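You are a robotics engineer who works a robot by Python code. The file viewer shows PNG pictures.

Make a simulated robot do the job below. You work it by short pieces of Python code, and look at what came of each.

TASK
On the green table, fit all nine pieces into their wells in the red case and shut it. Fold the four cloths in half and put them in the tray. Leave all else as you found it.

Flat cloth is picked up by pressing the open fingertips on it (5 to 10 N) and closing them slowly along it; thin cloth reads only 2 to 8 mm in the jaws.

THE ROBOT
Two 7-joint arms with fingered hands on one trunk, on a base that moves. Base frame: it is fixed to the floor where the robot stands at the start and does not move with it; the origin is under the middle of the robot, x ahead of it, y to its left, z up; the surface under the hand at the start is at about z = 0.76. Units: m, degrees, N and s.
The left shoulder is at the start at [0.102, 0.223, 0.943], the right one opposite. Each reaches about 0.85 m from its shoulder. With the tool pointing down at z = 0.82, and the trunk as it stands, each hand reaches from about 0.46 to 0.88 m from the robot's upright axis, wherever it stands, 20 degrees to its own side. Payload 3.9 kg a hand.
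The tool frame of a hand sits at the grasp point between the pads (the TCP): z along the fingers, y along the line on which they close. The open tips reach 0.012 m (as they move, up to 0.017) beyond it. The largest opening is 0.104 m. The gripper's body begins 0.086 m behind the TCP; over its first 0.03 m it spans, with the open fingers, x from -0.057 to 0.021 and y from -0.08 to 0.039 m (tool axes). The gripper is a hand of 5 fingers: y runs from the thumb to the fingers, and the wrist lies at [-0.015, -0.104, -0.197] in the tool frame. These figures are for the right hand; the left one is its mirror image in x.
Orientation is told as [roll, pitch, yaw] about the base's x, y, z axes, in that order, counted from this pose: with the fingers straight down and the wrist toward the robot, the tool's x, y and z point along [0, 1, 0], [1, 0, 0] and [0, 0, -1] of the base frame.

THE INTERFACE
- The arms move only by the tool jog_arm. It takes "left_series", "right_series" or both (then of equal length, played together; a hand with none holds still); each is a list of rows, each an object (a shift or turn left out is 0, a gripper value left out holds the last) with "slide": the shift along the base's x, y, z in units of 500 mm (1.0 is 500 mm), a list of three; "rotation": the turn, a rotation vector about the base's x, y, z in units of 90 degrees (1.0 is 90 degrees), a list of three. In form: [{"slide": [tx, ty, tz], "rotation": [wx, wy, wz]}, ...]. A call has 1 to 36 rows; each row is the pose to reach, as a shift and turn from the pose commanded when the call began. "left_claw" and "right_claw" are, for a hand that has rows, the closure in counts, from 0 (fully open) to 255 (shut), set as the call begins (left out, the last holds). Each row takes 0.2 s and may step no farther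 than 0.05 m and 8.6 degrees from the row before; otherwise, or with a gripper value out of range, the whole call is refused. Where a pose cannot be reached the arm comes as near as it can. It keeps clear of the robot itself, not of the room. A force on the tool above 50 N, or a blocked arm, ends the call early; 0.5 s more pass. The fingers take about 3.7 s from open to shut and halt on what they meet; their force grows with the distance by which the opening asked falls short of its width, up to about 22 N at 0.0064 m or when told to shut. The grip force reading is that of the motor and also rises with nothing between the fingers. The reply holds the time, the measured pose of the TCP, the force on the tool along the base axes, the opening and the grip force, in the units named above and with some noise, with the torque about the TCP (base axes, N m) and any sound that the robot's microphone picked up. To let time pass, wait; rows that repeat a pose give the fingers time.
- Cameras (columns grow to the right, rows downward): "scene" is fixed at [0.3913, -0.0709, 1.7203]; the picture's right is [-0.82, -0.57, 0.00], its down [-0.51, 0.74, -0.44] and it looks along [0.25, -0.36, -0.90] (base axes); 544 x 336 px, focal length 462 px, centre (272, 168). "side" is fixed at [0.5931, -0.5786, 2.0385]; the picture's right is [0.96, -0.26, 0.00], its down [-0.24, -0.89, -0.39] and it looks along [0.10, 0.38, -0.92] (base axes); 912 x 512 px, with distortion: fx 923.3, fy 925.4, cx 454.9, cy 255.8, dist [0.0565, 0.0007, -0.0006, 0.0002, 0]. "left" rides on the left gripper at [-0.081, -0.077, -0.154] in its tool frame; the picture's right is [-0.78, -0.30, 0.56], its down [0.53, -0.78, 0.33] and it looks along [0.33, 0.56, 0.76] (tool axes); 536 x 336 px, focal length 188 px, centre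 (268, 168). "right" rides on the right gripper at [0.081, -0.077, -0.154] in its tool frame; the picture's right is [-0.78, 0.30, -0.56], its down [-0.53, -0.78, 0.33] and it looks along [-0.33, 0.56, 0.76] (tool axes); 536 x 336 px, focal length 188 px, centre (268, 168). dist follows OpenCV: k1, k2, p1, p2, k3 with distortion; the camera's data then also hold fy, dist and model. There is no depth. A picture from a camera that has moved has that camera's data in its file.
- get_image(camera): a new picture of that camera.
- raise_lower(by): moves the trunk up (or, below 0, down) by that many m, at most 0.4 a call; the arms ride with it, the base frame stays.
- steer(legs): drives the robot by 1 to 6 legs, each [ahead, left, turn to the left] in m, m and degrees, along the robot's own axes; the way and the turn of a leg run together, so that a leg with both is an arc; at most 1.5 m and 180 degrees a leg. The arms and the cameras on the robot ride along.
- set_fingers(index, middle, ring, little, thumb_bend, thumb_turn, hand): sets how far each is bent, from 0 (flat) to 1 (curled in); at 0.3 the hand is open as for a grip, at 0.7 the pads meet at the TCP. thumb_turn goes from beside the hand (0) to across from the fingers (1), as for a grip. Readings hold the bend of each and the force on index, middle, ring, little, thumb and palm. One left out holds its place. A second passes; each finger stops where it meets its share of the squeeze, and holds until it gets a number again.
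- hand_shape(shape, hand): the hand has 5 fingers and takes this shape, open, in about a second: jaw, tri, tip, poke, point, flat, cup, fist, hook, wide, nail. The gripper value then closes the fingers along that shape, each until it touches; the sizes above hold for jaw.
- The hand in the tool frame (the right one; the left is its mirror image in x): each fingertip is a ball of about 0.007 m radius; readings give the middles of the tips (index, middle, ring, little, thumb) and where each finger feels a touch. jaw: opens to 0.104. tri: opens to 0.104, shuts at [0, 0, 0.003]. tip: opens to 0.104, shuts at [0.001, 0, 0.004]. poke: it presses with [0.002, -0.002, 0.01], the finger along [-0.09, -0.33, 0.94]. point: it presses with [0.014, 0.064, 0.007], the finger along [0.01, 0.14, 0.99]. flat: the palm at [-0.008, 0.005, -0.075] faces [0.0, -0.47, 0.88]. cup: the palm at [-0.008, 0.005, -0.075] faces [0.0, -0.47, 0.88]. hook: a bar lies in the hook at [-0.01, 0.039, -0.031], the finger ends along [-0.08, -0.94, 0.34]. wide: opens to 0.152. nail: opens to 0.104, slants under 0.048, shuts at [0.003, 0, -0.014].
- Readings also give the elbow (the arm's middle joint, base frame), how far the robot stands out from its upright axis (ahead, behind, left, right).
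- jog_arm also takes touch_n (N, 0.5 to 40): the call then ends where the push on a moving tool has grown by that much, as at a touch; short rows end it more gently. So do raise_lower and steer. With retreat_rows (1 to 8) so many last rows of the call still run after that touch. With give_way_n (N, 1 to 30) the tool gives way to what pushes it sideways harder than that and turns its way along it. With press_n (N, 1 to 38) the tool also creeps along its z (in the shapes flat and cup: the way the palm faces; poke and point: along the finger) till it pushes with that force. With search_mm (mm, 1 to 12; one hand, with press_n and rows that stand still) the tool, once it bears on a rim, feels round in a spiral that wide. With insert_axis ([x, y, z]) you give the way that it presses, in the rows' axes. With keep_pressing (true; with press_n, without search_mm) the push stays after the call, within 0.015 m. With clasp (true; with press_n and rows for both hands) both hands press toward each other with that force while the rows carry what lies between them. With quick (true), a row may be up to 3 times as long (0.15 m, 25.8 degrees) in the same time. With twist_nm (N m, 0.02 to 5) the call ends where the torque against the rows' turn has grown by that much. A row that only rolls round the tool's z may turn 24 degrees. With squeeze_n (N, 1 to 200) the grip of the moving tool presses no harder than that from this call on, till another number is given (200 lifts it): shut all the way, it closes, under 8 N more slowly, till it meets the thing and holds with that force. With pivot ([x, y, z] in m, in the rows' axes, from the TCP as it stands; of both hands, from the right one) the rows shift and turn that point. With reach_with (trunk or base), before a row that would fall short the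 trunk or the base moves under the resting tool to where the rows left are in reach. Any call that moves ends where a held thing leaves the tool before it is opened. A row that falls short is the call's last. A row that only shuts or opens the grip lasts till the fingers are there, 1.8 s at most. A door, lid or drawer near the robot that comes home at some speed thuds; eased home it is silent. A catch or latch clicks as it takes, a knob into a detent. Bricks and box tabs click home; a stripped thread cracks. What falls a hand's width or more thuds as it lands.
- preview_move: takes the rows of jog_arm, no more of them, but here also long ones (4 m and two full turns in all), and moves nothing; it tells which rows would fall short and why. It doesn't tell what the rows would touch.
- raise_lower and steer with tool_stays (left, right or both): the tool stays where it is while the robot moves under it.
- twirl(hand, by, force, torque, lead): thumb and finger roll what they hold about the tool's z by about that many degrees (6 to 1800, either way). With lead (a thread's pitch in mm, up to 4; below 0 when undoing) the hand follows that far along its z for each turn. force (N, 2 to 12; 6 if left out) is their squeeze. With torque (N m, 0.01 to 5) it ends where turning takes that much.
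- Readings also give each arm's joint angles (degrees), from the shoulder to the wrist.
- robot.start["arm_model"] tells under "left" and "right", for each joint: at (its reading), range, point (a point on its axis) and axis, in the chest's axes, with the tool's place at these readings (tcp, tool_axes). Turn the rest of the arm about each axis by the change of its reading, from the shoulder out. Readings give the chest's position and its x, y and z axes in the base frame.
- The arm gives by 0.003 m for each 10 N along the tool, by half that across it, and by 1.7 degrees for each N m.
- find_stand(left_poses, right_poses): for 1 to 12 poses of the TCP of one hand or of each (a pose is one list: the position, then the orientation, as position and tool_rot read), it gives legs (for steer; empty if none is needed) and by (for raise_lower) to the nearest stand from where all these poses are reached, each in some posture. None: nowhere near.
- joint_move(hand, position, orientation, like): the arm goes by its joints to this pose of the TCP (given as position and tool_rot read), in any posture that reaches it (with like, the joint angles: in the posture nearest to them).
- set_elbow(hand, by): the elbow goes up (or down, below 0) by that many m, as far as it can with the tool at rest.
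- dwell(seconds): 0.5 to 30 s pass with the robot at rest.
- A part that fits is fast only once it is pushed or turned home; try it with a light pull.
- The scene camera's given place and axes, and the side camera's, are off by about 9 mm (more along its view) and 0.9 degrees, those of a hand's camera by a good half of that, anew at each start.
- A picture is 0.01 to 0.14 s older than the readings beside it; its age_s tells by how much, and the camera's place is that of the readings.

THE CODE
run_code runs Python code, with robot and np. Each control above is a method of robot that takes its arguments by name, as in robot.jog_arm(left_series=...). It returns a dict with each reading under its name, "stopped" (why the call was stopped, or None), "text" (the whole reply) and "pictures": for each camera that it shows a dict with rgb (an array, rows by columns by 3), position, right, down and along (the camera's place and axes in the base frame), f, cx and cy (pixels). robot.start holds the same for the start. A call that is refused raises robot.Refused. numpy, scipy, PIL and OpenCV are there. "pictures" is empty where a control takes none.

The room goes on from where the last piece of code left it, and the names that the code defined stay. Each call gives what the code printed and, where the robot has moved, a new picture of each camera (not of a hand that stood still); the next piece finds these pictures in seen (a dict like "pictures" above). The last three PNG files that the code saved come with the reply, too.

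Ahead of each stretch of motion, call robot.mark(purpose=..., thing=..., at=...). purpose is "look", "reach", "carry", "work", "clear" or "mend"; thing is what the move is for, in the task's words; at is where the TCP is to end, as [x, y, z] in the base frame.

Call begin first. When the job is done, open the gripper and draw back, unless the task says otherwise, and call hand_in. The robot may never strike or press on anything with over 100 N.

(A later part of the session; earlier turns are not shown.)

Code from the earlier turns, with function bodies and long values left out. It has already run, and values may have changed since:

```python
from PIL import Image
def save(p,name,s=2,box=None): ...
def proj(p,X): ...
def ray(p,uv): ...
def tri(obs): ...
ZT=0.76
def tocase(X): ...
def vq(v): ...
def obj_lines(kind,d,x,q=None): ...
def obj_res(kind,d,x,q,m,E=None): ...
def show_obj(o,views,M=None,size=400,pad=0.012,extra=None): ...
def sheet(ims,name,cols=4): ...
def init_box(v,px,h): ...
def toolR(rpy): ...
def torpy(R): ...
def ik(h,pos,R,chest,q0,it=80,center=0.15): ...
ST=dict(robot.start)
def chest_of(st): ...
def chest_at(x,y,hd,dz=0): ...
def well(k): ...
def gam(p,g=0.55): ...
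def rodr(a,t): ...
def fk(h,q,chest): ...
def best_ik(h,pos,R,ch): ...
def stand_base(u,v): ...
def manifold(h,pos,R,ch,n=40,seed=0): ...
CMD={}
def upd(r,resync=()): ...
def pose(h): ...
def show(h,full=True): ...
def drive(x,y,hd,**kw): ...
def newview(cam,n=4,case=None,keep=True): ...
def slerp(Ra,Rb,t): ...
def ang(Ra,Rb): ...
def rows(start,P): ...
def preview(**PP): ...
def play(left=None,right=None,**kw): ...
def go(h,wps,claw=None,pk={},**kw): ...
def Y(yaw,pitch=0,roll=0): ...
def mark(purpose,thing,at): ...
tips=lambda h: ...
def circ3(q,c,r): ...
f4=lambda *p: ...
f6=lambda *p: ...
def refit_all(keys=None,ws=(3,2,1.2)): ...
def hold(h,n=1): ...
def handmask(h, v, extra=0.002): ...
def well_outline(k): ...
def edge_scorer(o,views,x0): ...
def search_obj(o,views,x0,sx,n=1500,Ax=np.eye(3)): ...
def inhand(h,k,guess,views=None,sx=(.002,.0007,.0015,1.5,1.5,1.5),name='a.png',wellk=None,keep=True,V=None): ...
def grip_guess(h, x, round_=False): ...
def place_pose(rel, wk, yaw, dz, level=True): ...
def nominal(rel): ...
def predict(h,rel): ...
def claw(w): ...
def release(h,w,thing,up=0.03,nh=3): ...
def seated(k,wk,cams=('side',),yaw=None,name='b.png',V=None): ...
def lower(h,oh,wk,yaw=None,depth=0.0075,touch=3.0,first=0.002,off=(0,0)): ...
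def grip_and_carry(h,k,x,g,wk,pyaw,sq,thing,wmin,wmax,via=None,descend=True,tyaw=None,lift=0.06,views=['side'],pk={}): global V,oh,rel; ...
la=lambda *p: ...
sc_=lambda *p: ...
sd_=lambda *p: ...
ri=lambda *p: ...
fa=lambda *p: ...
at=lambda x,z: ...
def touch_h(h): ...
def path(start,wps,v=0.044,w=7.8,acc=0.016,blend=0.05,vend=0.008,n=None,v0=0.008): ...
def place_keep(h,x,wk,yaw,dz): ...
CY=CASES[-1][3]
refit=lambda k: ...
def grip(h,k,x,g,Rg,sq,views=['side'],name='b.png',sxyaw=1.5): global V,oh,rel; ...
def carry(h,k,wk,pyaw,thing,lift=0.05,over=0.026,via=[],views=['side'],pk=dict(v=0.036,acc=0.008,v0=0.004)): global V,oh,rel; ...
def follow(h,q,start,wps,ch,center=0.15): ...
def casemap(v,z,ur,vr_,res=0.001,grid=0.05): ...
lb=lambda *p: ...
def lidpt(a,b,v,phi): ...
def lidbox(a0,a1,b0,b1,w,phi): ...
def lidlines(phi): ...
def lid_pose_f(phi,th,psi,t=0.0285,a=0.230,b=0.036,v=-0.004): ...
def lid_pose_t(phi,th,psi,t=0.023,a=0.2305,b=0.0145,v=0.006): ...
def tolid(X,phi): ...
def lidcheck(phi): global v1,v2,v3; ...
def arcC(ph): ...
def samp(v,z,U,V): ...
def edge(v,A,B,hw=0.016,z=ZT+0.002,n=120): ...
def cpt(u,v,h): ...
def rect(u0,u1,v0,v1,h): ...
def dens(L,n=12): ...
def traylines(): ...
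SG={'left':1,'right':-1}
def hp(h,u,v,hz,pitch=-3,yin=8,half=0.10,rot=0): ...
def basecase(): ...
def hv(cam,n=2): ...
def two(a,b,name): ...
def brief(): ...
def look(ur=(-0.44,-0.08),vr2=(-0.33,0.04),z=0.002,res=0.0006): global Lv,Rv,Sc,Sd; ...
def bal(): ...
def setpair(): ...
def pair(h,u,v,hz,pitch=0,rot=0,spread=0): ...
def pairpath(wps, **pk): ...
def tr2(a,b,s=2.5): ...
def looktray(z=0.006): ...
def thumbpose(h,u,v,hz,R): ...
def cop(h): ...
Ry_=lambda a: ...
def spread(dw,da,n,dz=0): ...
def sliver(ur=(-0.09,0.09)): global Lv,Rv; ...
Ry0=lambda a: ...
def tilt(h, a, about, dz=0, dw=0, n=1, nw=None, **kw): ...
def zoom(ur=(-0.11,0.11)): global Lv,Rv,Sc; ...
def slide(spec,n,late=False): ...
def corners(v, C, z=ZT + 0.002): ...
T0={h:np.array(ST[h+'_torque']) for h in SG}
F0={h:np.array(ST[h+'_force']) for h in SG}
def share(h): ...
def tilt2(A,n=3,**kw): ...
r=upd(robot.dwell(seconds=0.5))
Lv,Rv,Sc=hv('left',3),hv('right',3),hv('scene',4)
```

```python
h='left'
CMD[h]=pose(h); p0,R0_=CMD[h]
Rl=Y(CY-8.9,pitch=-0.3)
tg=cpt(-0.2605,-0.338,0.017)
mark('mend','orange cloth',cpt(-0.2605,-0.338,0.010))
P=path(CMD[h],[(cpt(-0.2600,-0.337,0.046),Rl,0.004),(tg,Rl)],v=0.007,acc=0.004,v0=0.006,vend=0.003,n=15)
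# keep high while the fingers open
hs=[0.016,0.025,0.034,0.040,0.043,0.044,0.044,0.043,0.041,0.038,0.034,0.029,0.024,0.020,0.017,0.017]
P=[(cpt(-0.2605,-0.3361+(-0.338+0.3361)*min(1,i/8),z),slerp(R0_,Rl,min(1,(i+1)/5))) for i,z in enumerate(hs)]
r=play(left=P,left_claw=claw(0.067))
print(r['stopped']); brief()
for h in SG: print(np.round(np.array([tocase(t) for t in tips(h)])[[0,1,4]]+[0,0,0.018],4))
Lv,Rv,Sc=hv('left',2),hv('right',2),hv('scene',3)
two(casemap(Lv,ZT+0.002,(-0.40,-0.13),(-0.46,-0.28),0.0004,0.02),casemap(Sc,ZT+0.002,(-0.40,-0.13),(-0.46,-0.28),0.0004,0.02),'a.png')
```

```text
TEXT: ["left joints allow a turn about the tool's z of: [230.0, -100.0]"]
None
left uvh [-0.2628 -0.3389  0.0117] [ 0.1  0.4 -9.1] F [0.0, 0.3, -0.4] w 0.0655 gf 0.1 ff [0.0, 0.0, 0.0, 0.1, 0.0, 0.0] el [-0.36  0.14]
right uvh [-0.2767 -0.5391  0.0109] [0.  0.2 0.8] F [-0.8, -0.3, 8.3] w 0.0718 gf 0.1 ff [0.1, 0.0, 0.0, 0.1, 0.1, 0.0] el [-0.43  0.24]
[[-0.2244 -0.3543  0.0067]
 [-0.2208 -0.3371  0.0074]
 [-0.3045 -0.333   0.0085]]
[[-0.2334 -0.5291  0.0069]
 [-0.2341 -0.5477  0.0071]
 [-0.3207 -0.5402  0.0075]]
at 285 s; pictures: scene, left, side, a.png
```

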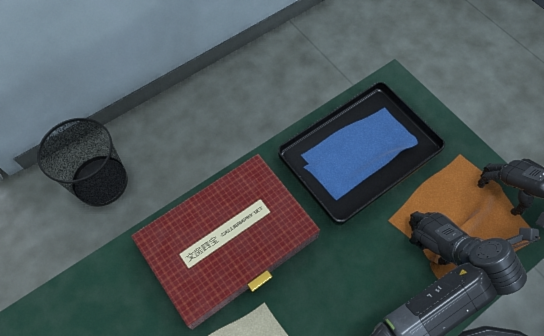

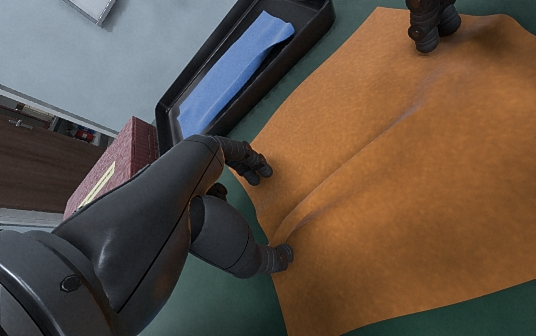

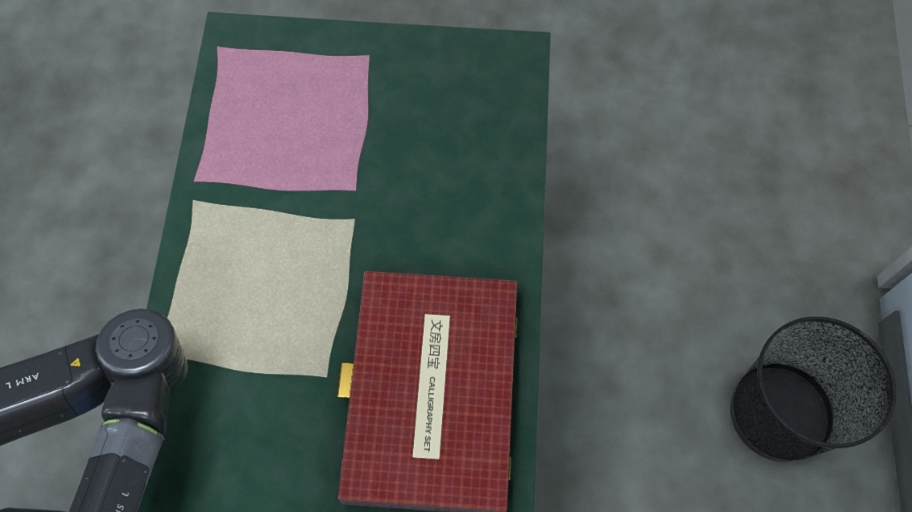

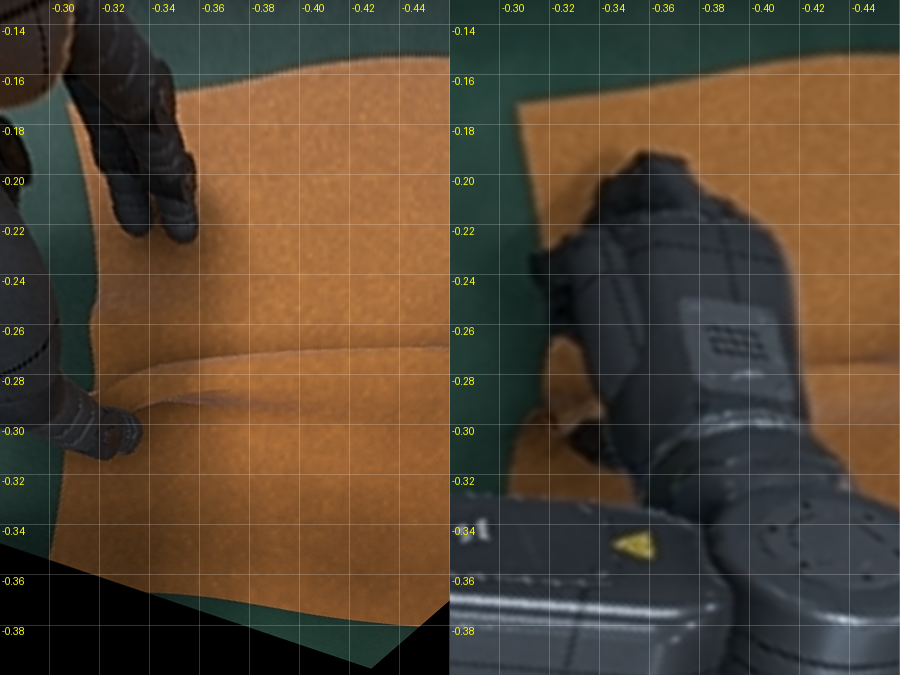

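```python
h='left'
CMD[h]=pose(h); F0[h]=np.array(ST[h+'_force']); T0[h]=np.array(ST[h+'_torque'])
mark('mend','orange cloth',pose(h)[0])
Rl=Y(CY-9.0,pitch=-0.9); p0=CMD[h][0]
r=play(left=[(p0,Rl)]*5,press_n=8)
print(r['stopped'],np.round(share(h),2)); brief()
r=play(left=hold(h,2),left_claw=0,press_n=8)
print(r['stopped'],np.round(share(h),2)); brief()
for h in SG: print(np.round(np.array([tocase(t) for t in tips(h)])[[0,1,4]]+[0,0,0.018],4))
Lv,Rv,Sc=hv('left',2),hv('right',2),hv('scene',3)
two(casemap(Lv,ZT+0.002,(-0.41,-0.12),(-0.6,-0.28),0.0005,0.02),casemap(Sc,ZT+0.002,(-0.41,-0.12),(-0.6,-0.28),0.0005,0.02),'a.png')
```

```text
TEXT: ["left joints allow a turn about the tool's z of: [240.0, -130.0]"]
None [7.2 0. ]
left uvh [-0.2625 -0.3388  0.0104] [ 0.1 -0.4 -9.1] F [0.4, 0.8, 6.8] w 0.0681 gf 0.0 ff [0.0, 0.1, 0.0, 0.1, 0.0, 0.1] el [-0.37  0.14]
right uvh [-0.2772 -0.5391  0.0108] [0.  0.2 0.8] F [-1.2, -0.5, 8.2] w 0.0722 gf 0.0 ff [0.1, 0.1, 0.0, 0.1, 0.0, 0.0] el [-0.43  0.24]
TEXT: ["left joints allow a turn about the tool's z of: [240.0, -130.0]"]
None [7.1  0.46]
left uvh [-0.2628 -0.339   0.0076] [ 0.  -1.  -9.1] F [-0.5, -0.3, 6.7] w 0.1029 gf 0.0 ff [0.2, 0.0, 0.1, 0.1, 0.0, 0.1] el [-0.37  0.14]
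right uvh [-0.2772 -0.539   0.0109] [0.  0.2 0.8] F [-0.6, 0.2, 7.9] w 0.0722 gf 0.0 ff [0.0, 0.0, 0.0, 0.1, 0.0, 0.1] el [-0.43  0.24]
[[-0.2089 -0.3572  0.0046]
 [-0.1985 -0.3401  0.006 ]
 [-0.3242 -0.3306  0.0064]]
[[-0.2338 -0.529   0.0069]
 [-0.2345 -0.5476  0.0071]
 [-0.3212 -0.5402  0.0075]]
at 290 s; pictures: scene, left, side, a.png
```

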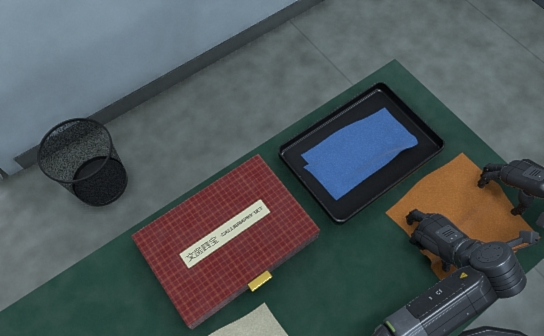

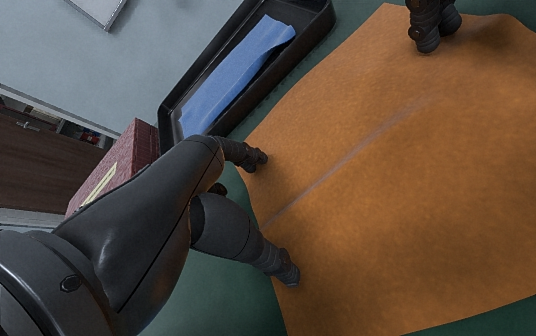

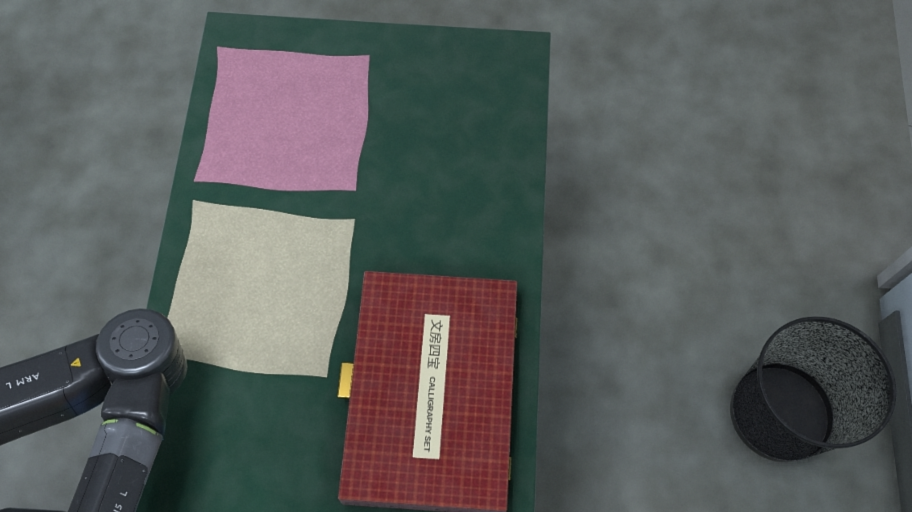

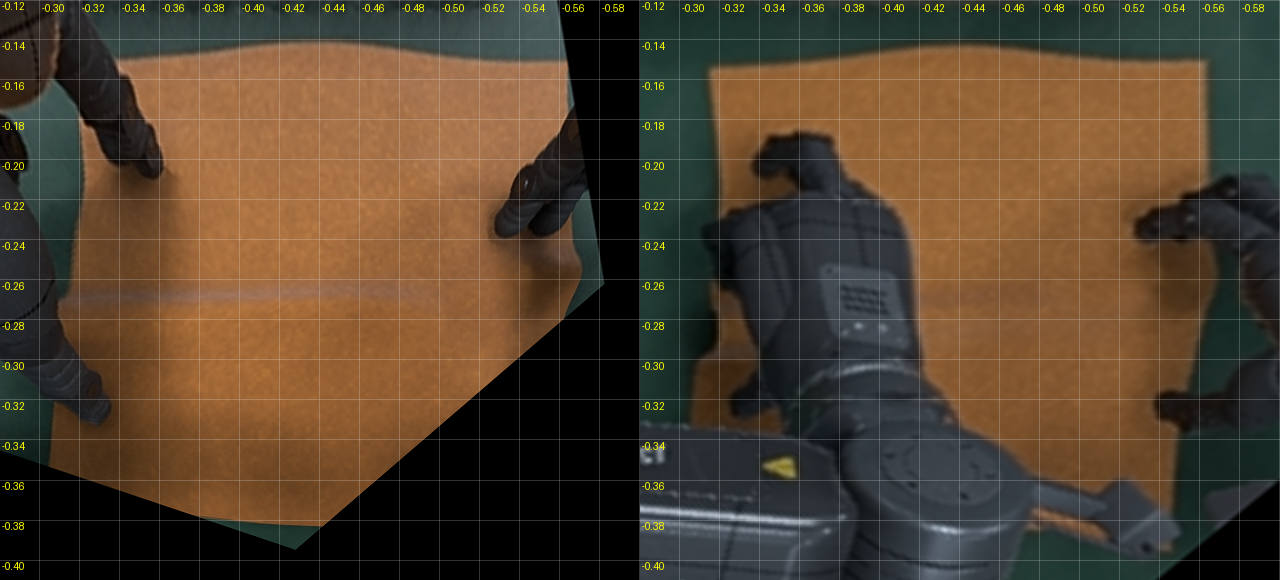

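```python
h='left'
mark('mend','orange cloth',cpt(-0.264,-0.338,0.010))
CMD[h]=pose(h); p0,R0_=CMD[h]; Rl=Y(CY-9.0,pitch=-0.3)
hs=[0.016,0.022,0.025,0.025,0.025,0.024,0.023,0.022,0.021,0.020]
P=[(cpt(-0.2628-0.0005*min(1,i/4),-0.3385,z),slerp(R0_,Rl,min(1,(i+1)/4))) for i,z in enumerate(hs)]
r=play(left=P,left_claw=claw(0.058))
print(r['stopped']); brief()
CMD[h]=pose(h); F0[h]=np.array(ST[h+'_force']); T0[h]=np.array(ST[h+'_torque'])
r=play(left=[(cpt(-0.2635,-0.3385,z),Rl) for z in (0.016,0.013,0.012,0.012,0.012)],left_claw=claw(0.062),press_n=9)
print(r['stopped'],[np.round(share(h),2) for h in SG]); brief()
for h in SG: print(np.round(np.array([tocase(t) for t in tips(h)])[[0,1,4]]+[0,0,0.018],4))
Lv,Rv,Sc=hv('left',2),hv('right',2),hv('scene',3)
two(casemap(Lv,ZT+0.002,(-0.41,-0.12),(-0.6,-0.28),0.0005,0.02),casemap(Sc,ZT+0.002,(-0.41,-0.12),(-0.6,-0.28),0.0005,0.02),'a.png')
```

```text
TEXT: ["left joints allow a turn about the tool's z of: [240.0, -100.0]"]
None
left uvh [-0.2636 -0.338   0.0161] [-0.1  0.1 -9. ] F [0.3, 0.1, -0.4] w 0.0585 gf 0.2 ff [0.1, 0.0, 0.1, 0.1, 0.0, 0.1] el [-0.37  0.14]
right uvh [-0.2768 -0.5389  0.011 ] [0.  0.2 0.8] F [-0.7, -0.1, 8.1] w 0.0718 gf 0.1 ff [0.1, 0.0, 0.0, 0.0, 0.0, 0.0] el [-0.43  0.24]
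TEXT: ["left joints allow a turn about the tool's z of: [240.0, -130.0]"]
None [array([10.  ,  0.32]), array([8.7, 1. ])]
left uvh [-0.263  -0.3392  0.0102] [ 0.1 -0.6 -9. ] F [0.3, 0.2, 9.6] w 0.0618 gf 0.0 ff [0.0, 0.1, 0.1, 0.1, 0.4, 0.0] el [-0.37  0.14]
right uvh [-0.2772 -0.5389  0.011 ] [0.  0.2 0.8] F [-0.9, 0.2, 9.1] w 0.0722 gf 0.0 ff [0.0, 0.0, 0.1, 0.0, 0.0, 0.0] el [-0.43  0.24]
[[-0.227  -0.3532  0.0068]
 [-0.2237 -0.3362  0.006 ]
 [-0.3015 -0.3331  0.0071]]
[[-0.2338 -0.5289  0.007 ]
 [-0.2346 -0.5475  0.0072]
 [-0.3212 -0.5401  0.0076]]
at 296 s; pictures: scene, left, side, a.png
```

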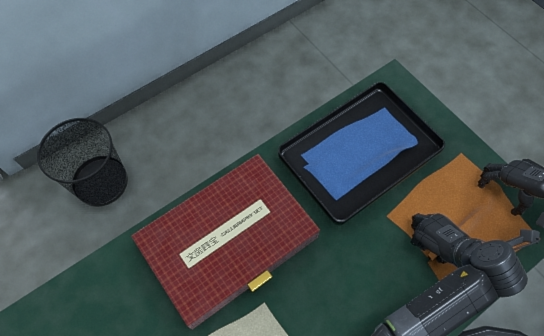

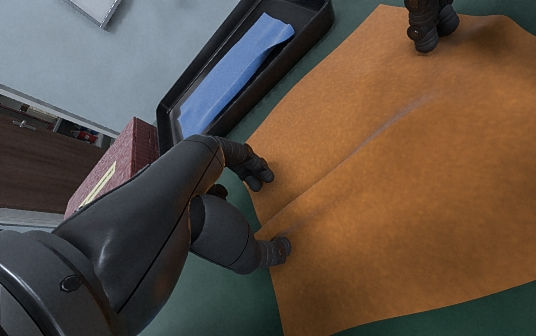

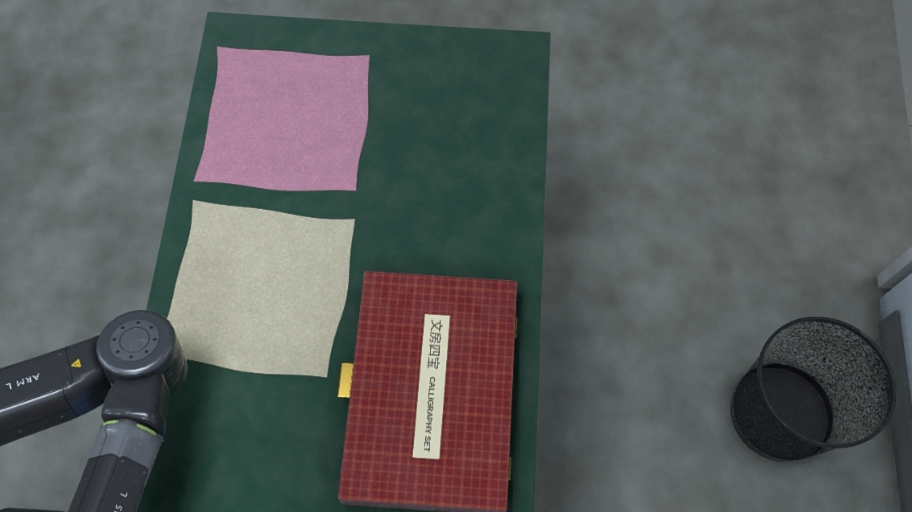

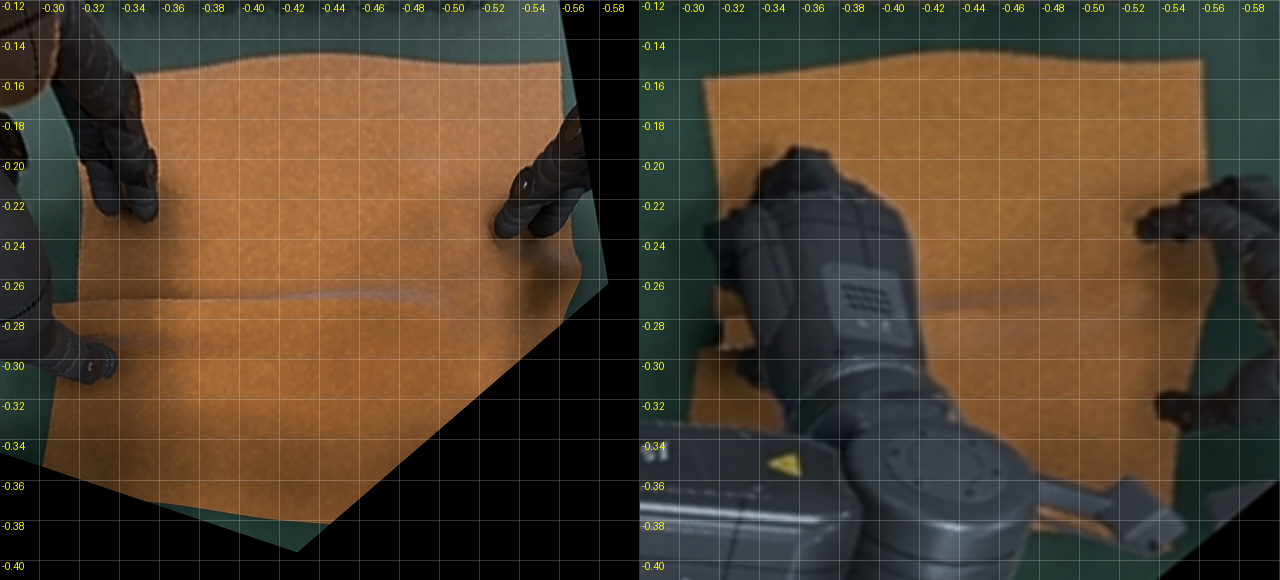

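```python
mark('work','orange cloth',pose('left')[0])
r=tilt2({'left':0.55,'right':-0.1},right_claw=claw(0.075),press_n=9)
print(r['stopped'],[np.round(share(h),2) for h in SG]); brief(); t0=ST['clock']
if 0.4<share('left')[1]<0.95:
    r=play(left=hold('left',3),right=hold('right',3),left_claw=255,right_claw=255,press_n=9)
    print(r['stopped'],ST['clock']-t0); brief()
for h in SG: print(np.round(np.array([tocase(t) for t in tips(h)])[[0,1,4]]+[0,0,0.018],4))
Lv,Rv,Sc=hv('left',2),hv('right',2),hv('scene',3)
two(casemap(Lv,ZT+0.002,(-0.41,-0.12),(-0.6,-0.28),0.0005,0.02),casemap(Rv,ZT+0.002,(-0.41,-0.12),(-0.6,-0.28),0.0005,0.02),'a.png')
save(casemap(Sc,ZT+0.002,(-0.41,-0.12),(-0.6,-0.28),0.0005,0.02),'b.png')
```

```text
TEXT: ["left joints allow a turn about the tool's z of: [240.0, -130.0]", "right joints allow a turn about the tool's z of: [300.0, -50.0]"]
None [array([8.6 , 0.75]), array([9.89, 0.92])]
left uvh [-0.2636 -0.3393  0.0105] [-0.1 -0.3 -9.1] F [-0.3, 0.0, 8.2] w 0.0444 gf 0.3 ff [0.0, 0.1, 0.0, 0.0, 0.1, 0.0] el [-0.37  0.14]
right uvh [-0.2779 -0.539   0.0107] [0.  0.2 0.8] F [-1.6, 0.3, 10.3] w 0.0751 gf 0.1 ff [0.0, 0.2, 0.0, 0.0, 0.0, 0.0] el [-0.43  0.24]
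TEXT: ["left joints allow a turn about the tool's z of: [240.0, -130.0]", "right joints allow a turn about the tool's z of: [300.0, -50.0]"]
None 5.899999999999977
left uvh [-0.2625 -0.3404  0.0109] [-0.2 -0.6 -9. ] F [2.4, -1.9, 9.5] w 0.0037 gf 21.5 ff [0.1, 0.1, 0.0, 0.1, 0.0, 0.0] el [-0.37  0.14]
right uvh [-0.2775 -0.54    0.01  ] [0.2 0.2 0.8] F [-2.5, -0.6, 12.3] w 0.017 gf 21.8 ff [0.0, 0.0, 0.0, 0.0, 0.0, 0.1] el [-0.43  0.24]
[[-0.253  -0.3487  0.0058]
 [-0.257  -0.3313  0.0086]
 [-0.2652 -0.343   0.0108]]
[[-0.2608 -0.5325  0.0061]
 [-0.2572 -0.5481  0.008 ]
 [-0.2725 -0.5384  0.0134]]
Traceback (most recent call last):
  File "code140", line 10, in <module>
    save(casemap(Sc,ZT+0.002,(-0.41,-0.12),(-0.6,-0.28),0.0005,0.02),'b.png')
    ~~~~^^^^^^^^^^^^^^^^^^^^^^^^^^^^^^^^^^^^^^^^^^^^^^^^^^^^^^^^^^^^^^^^^^^^^
  File "code1", line 10, in save
    im=Image.fromarray(p['rgb'] if isinstance(p,dict) else p)
TypeError: a bytes-like object is required, not 'Image'
at 304 s; pictures: scene, right, left, side, a.png
```

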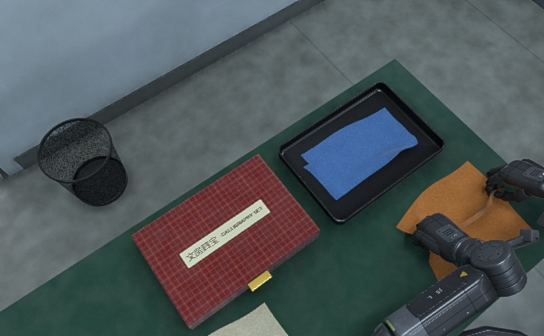

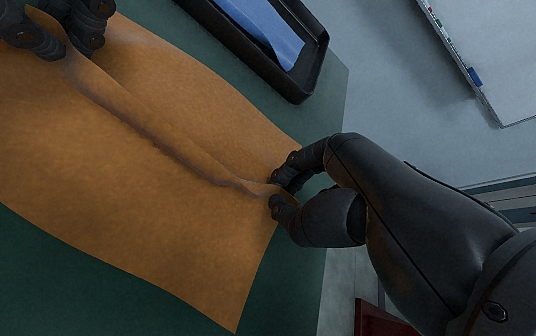

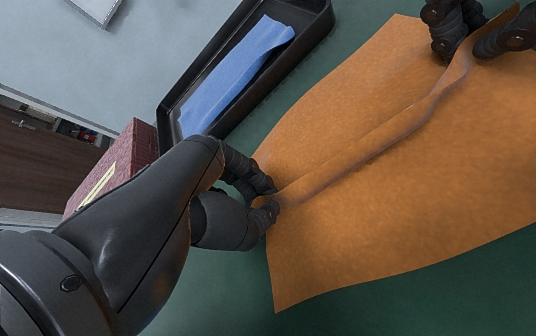

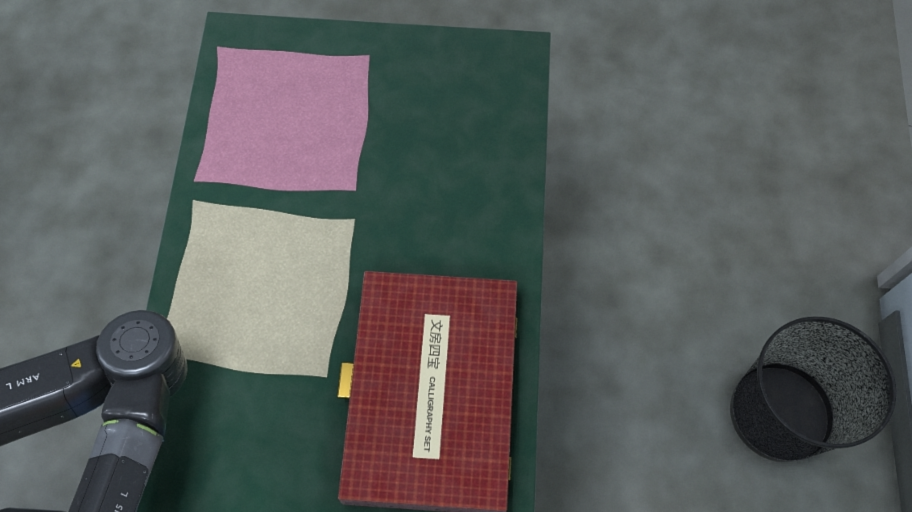

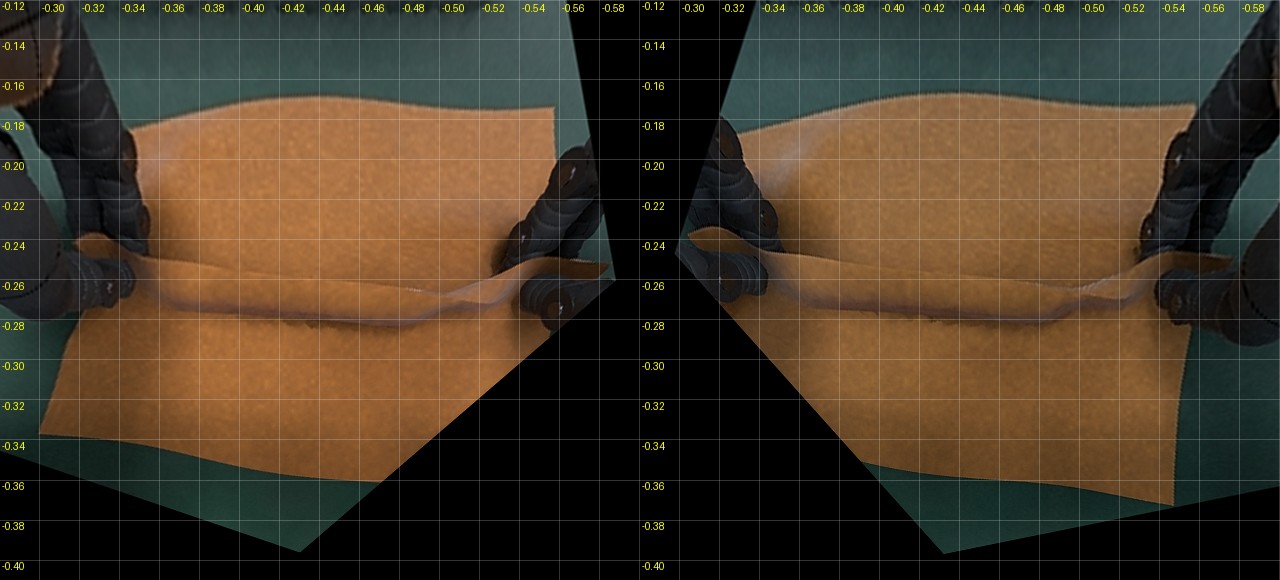

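```python
Lv,Rv=hv('left',3),hv('right',3)
def crop(v,box,s=700,g=0.6): return Image.fromarray(gam(v['p'],g)['rgb']).crop(box).resize((s,int(s*(box[3]-box[1])/(box[2]-box[0]))),Image.BICUBIC)
two(crop(Lv,(210,130,340,260)),crop(Rv,(10,0,140,130)),'a.png')
two(crop(Rv,(200,130,330,260)),crop(Lv,(406,0,536,130)),'b.png')
```

```text
at 304 s; pictures: a.png, b.png
```

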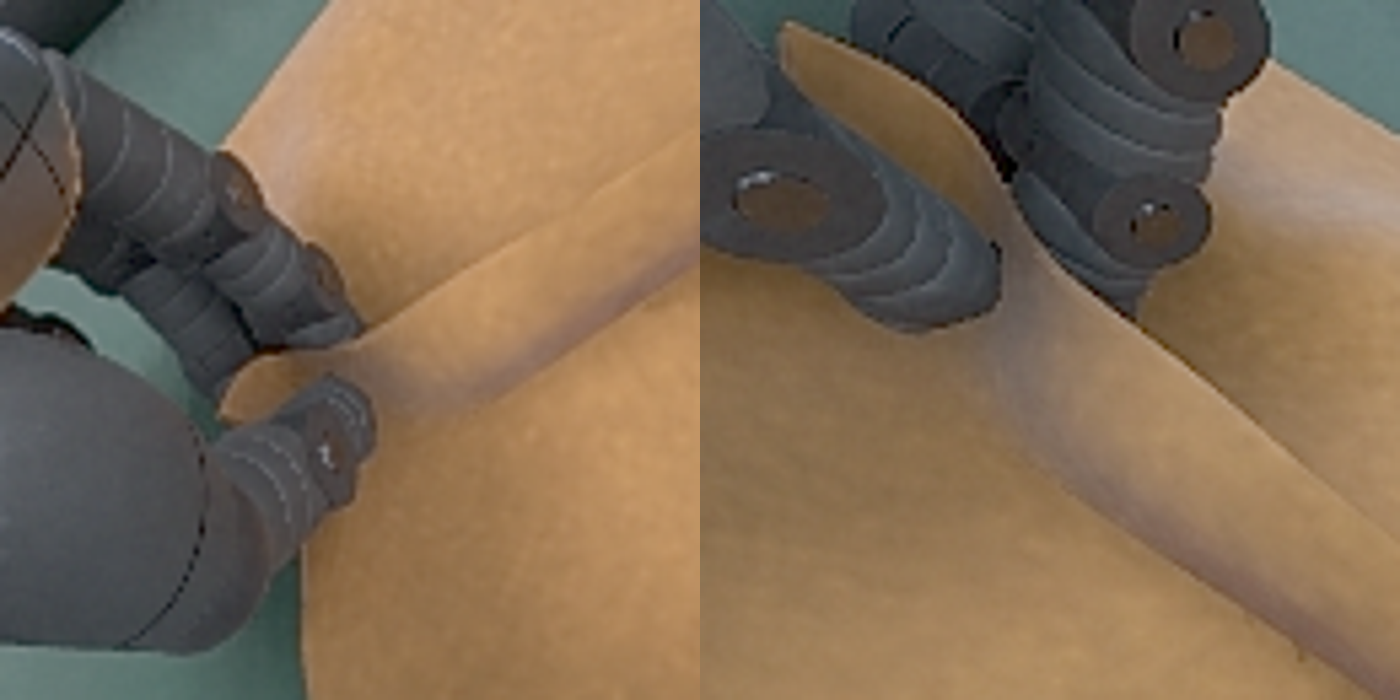

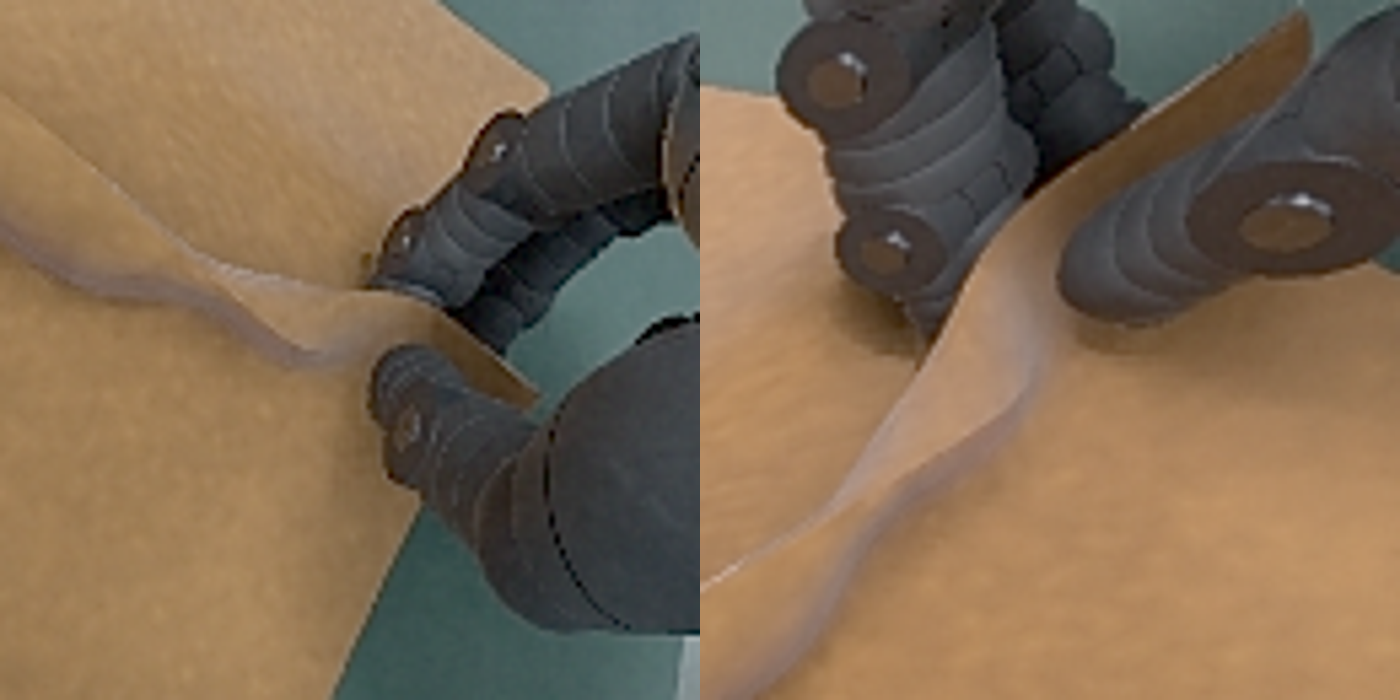

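```python
for h in SG: CMD[h]=pose(h)
S0=setpair()
PP,S=pairpath([S0,(S0[0],S0[1],0.10,0,S0[4]*0.7),(S0[0]+0.01,S0[1]+0.005,0.15,0,0)],v=0.022,acc=0.006,v0=0.004)
mark('work','orange cloth',PP['left'][-1][0])
r=play(**PP); print(r['stopped']); brief()
Lv,Rv,Sc=hv('left',2),hv('right',2),hv('scene',3)
two(Image.fromarray(gam(Lv['p'],0.7)['rgb']).crop((200,0,536,336)).resize((672,672),Image.BICUBIC),Image.fromarray(gam(Rv['p'],0.7)['rgb']).crop((0,0,336,336)).resize((672,672),Image.BICUBIC),'c.png')
crop(Sc,(364,110,544,290)).save('b.png')
```

```text
pair at [-0.2629 -0.4404  0.0096] rot -1.6 span 0.1979
TEXT: ["left joints allow a turn about the tool's z of: [210.0, -140.0]", "right joints allow a turn about the tool's z of: [270.0, -50.0]"]
None
left uvh [-0.256  -0.3338  0.146 ] [ 0.2  0.1 -7.6] F [0.4, 0.3, -0.4] w 0.0037 gf 21.7 ff [0.1, 0.0, 0.0, 0.0, 0.0, 0.1] el [-0.36  0.24]
right uvh [-0.2647 -0.5351  0.1455] [0.1 1.  2.7] F [0.1, 0.2, 0.0] w 0.0104 gf 22.1 ff [0.0, 0.0, 0.0, 0.1, 0.0, 0.1] el [-0.44  0.29]
at 308 s; pictures: scene, right, left, side, c.png, b.png
```

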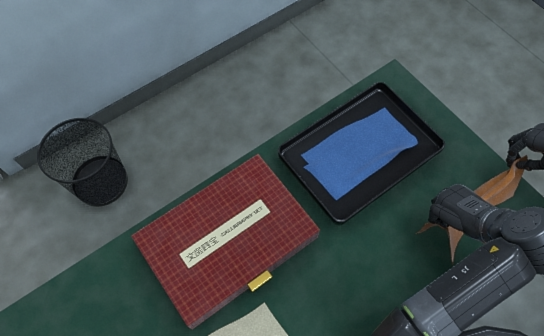

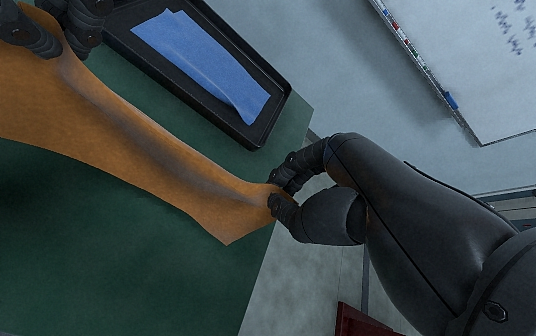

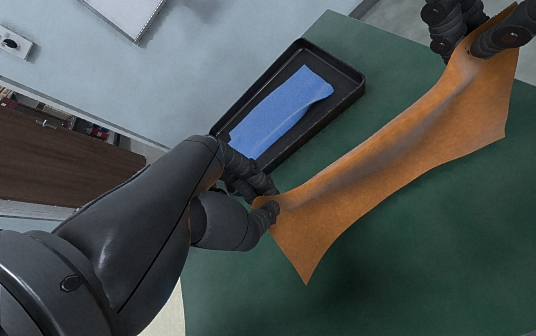

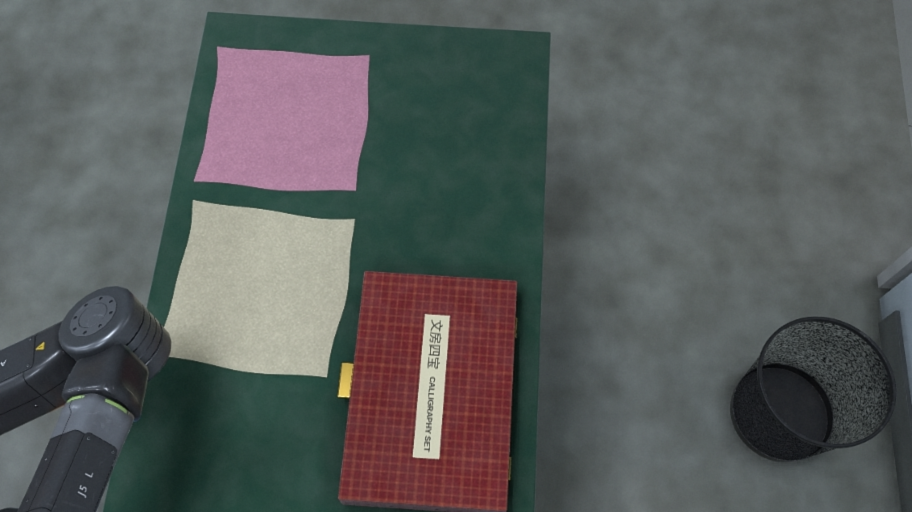

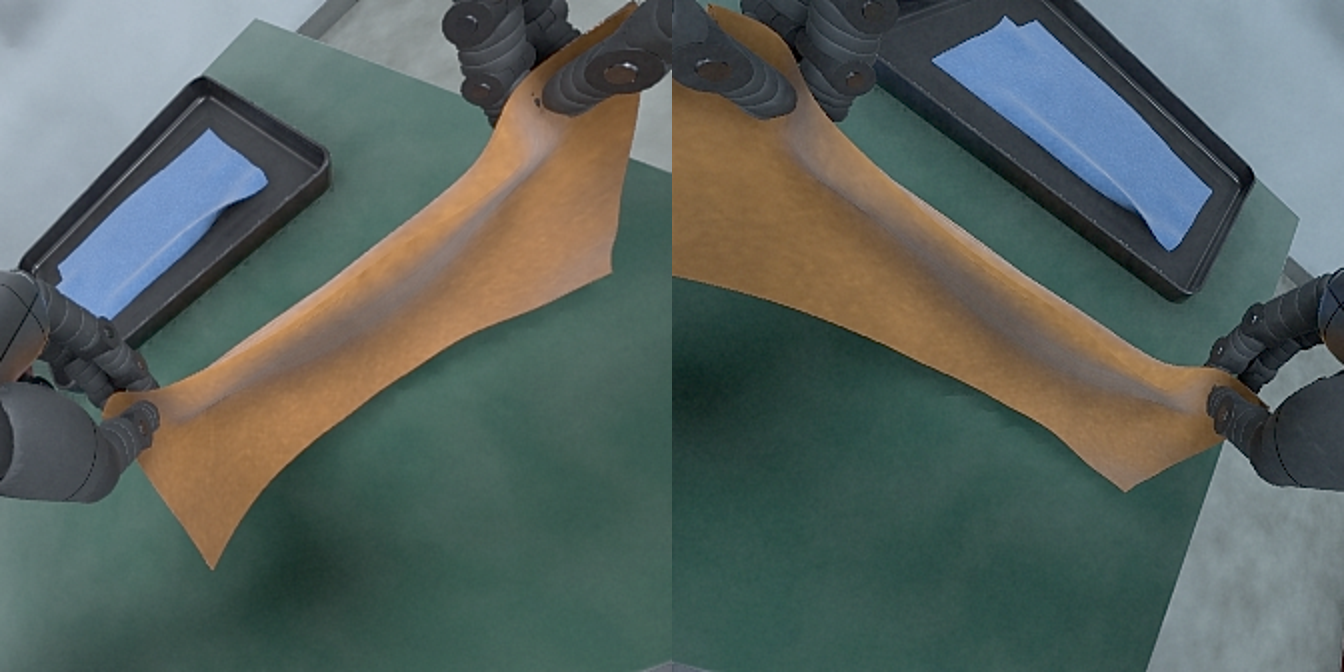

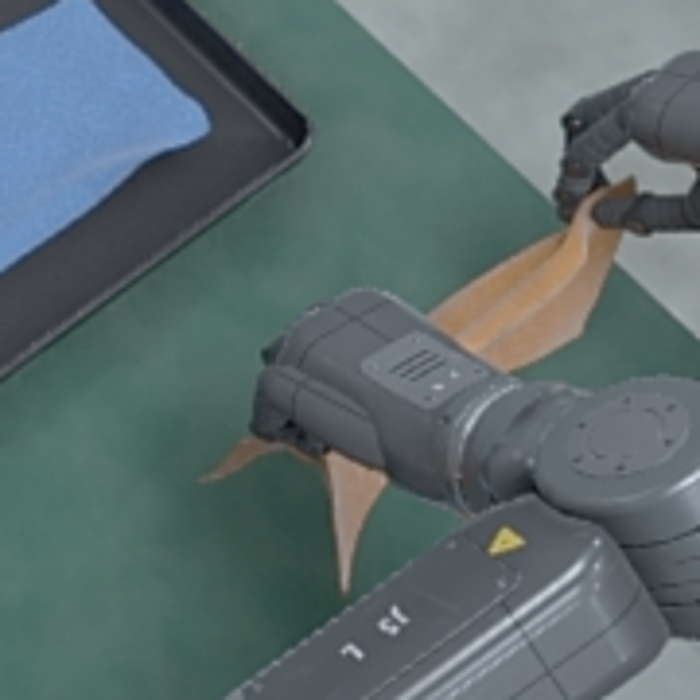

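```python
def t3(*obs):
    X=tri([(vq(v),np.array(u,float)) for v,u in obs]); return np.round(tocase(X)+[0,0,0.018],4),[np.round(proj(vq(v),X[None])[0]-u,1) for v,u in obs]
print('NL',t3((Lv,(306,285)),(Sc,(452.7,263.8))))
print('NR',t3((Lv,(505,136)),(Rv,(227,245.5)),(Sc,(513.9,196.1))))
q=vq(Sc); d=ray(q,np.array([415.4,233.9])); 
for z in (0.06,0.08,0.10,0.12): 
    X=q['position']+d*(ZT+z-q['position'][2])/d[2]; print('FL if z',z,np.round(tocase(X)+[0,0,0.018],3))
S1=setpair()
two(casemap(Sc,ZT+0.005,(-0.13,0.13),(-0.56,-0.18),0.0006,0.02),casemap(Rv,ZT+0.005,(-0.13,0.13),(-0.56,-0.18),0.0006,0.02),'a.png')
```

```text
NL (array([-0.3211, -0.3089,  0.0911]), [array([-0.3, -0.8]), array([0.3, 0.3])])
NR (array([-0.2953, -0.5438,  0.0462]), [array([0.2, 0.1]), array([-0.9,  0.6]), array([-0.2, -0.7])])
FL if z 0.06 [-0.233 -0.308  0.06 ]
FL if z 0.08 [-0.235 -0.299  0.08 ]
FL if z 0.1 [-0.236 -0.289  0.1  ]
FL if z 0.12 [-0.237 -0.28   0.12 ]
pair at [-0.253  -0.4339  0.1438] rot 0.4 span 0.1981
at 308 s; pictures: a.png
```

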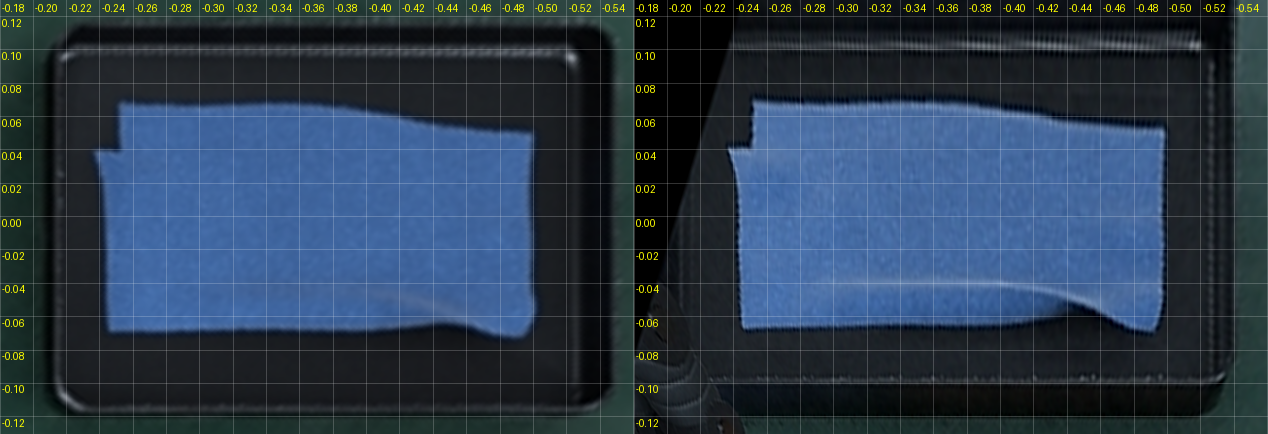

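```python
for h in SG: CMD[h]=pose(h)
VT=-0.375
wp=[S1,(-0.195,VT,0.118,2,2,0.03),(-0.125,VT,0.072,5,4,0.03),(-0.05,VT,0.064,6,4,0.03),(0.012,VT,0.030,8,4)]
PP,S=pairpath(wp,v=0.022,acc=0.006,v0=0.004,vend=0.004)
print(len(S)); print(np.round(S,3))
P2,_=pairpath([S[-1],(0.035,VT,0.030,8,4),(0.045,VT,0.08,4,4)],v=0.02)
print(preview(left=PP['left']+P2['left'],right=PP['right']+P2['right']))
```

```text
18
[[-0.249 -0.429  0.142  0.151  0.485]
 [-0.241 -0.421  0.138  0.428  0.712]
 [-0.229 -0.409  0.133  0.83   1.041]
 [-0.215 -0.395  0.127  1.313  1.437]
 [-0.2   -0.383  0.119  1.87   1.871]
 [-0.182 -0.376  0.109  2.547  2.357]
 [-0.165 -0.375  0.098  3.289  2.859]
 [-0.147 -0.375  0.087  4.038  3.357]
 [-0.129 -0.375  0.077  4.692  3.749]
 [-0.109 -0.375  0.071  5.176  3.961]
 [-0.088 -0.375  0.068  5.493  4.   ]
 [-0.067 -0.375  0.065  5.793  4.   ]
 [-0.047 -0.375  0.06   6.202  4.   ]
 [-0.028 -0.375  0.052  6.709  4.   ]
 [-0.013 -0.375  0.044  7.191  4.   ]
 [-0.001 -0.375  0.037  7.569  4.   ]
 [ 0.007 -0.375  0.033  7.838  4.   ]
 [ 0.012 -0.375  0.03   8.     4.   ]]
every row is in reach
left fingertips at the last pose, as now bent (base frame): [[0.6, -0.545, 0.838], [0.6, -0.526, 0.841], [0.603, -0.511, 0.909], [0.608, -0.5, 0.914], [0.59, -0.536, 0.844]]
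right fingertips at the last pose, as now bent (base frame): [[0.55, -0.72, 0.837], [0.547, -0.738, 0.839], [0.525, -0.75, 0.909], [0.522, -0.762, 0.914], [0.538, -0.724, 0.845]]
{'stopped': None, 'text': 'every row is in reach\nleft fingertips at the last pose, as now bent (base frame): [[0.6, -0.545, 0.838], [0.6, -0.526, 0.841], [0.603, -0.511, 0.909], [0.608, -0.5, 0.914], [0.59, -0.536, 0.844]]\nright fingertips at the last pose, as now bent (base frame): [[0.55, -0.72, 0.837], [0.547, -0.738, 0.839], [0.525, -0.75, 0.909], [0.522, -0.762, 0.914], [0.538, -0.724, 0.845]]', 'every row is in reach': '', 'left fingertips at the last pose, as now bent (base frame)': [[0.6, -0.545, 0.838], [0.6, -0.526, 0.841], [0.603, -0.511, 0.909], [0.608, -0.5, 0.914], [0.59, -0.536, 0.844]], 'right fingertips at the last pose, as now bent (base frame)': [[0.55, -0.72, 0.837], [0.547, -0.738, 0.839], [0.525, -0.75, 0.909], [0.522, -0.762, 0.914], [0.538, -0.724, 0.845]], 'pictures': {}}
at 311 s; pictures: scene, side
```

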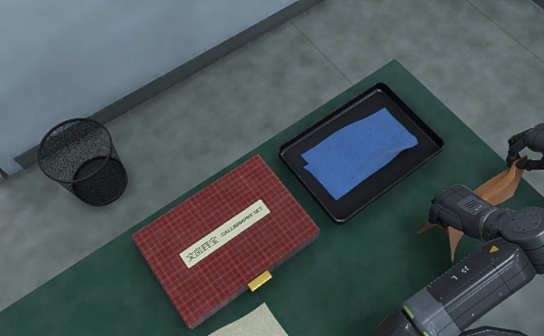

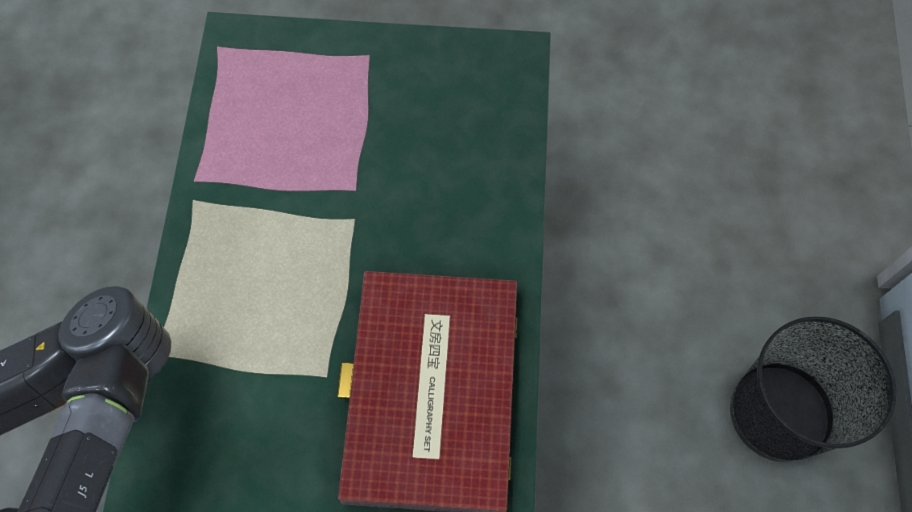

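```python
wp=[S1,(-0.195,VT,0.118,2,2,0.03),(-0.125,VT,0.074,5,4,0.03),(-0.05,VT,0.066,6,4,0.03),(0.0,VT,0.045,8,4)]
PP,S=pairpath(wp,v=0.022,acc=0.006,v0=0.004,vend=0.004)
mark('carry','orange cloth',PP['left'][-1][0])
r=play(**PP); print(r['stopped']); brief()
looktray()
```

```text
TEXT: ["left joints allow a turn about the tool's z of: [50.0, -60.0]", "right joints allow a turn about the tool's z of: [50.0, -10.0]"]
None
left uvh [-0.0091 -0.2749  0.0473] [-1.   7.9 -3.9] F [0.0, 0.1, -0.1] w 0.0037 gf 22.3 ff [0.1, 0.0, 0.0, 0.0, 0.0, 0.0] el [-0.33  0.19]
right uvh [-0.0041 -0.4767  0.0483] [0.3 8.7 6. ] F [0.2, 0.1, 0.4] w 0.0104 gf 22.1 ff [0.1, 0.1, 0.1, 0.0, 0.1, 0.1] el [-0.33  0.23]
at 316 s; pictures: scene, right, left, side, a.png, b.png, c.png
```

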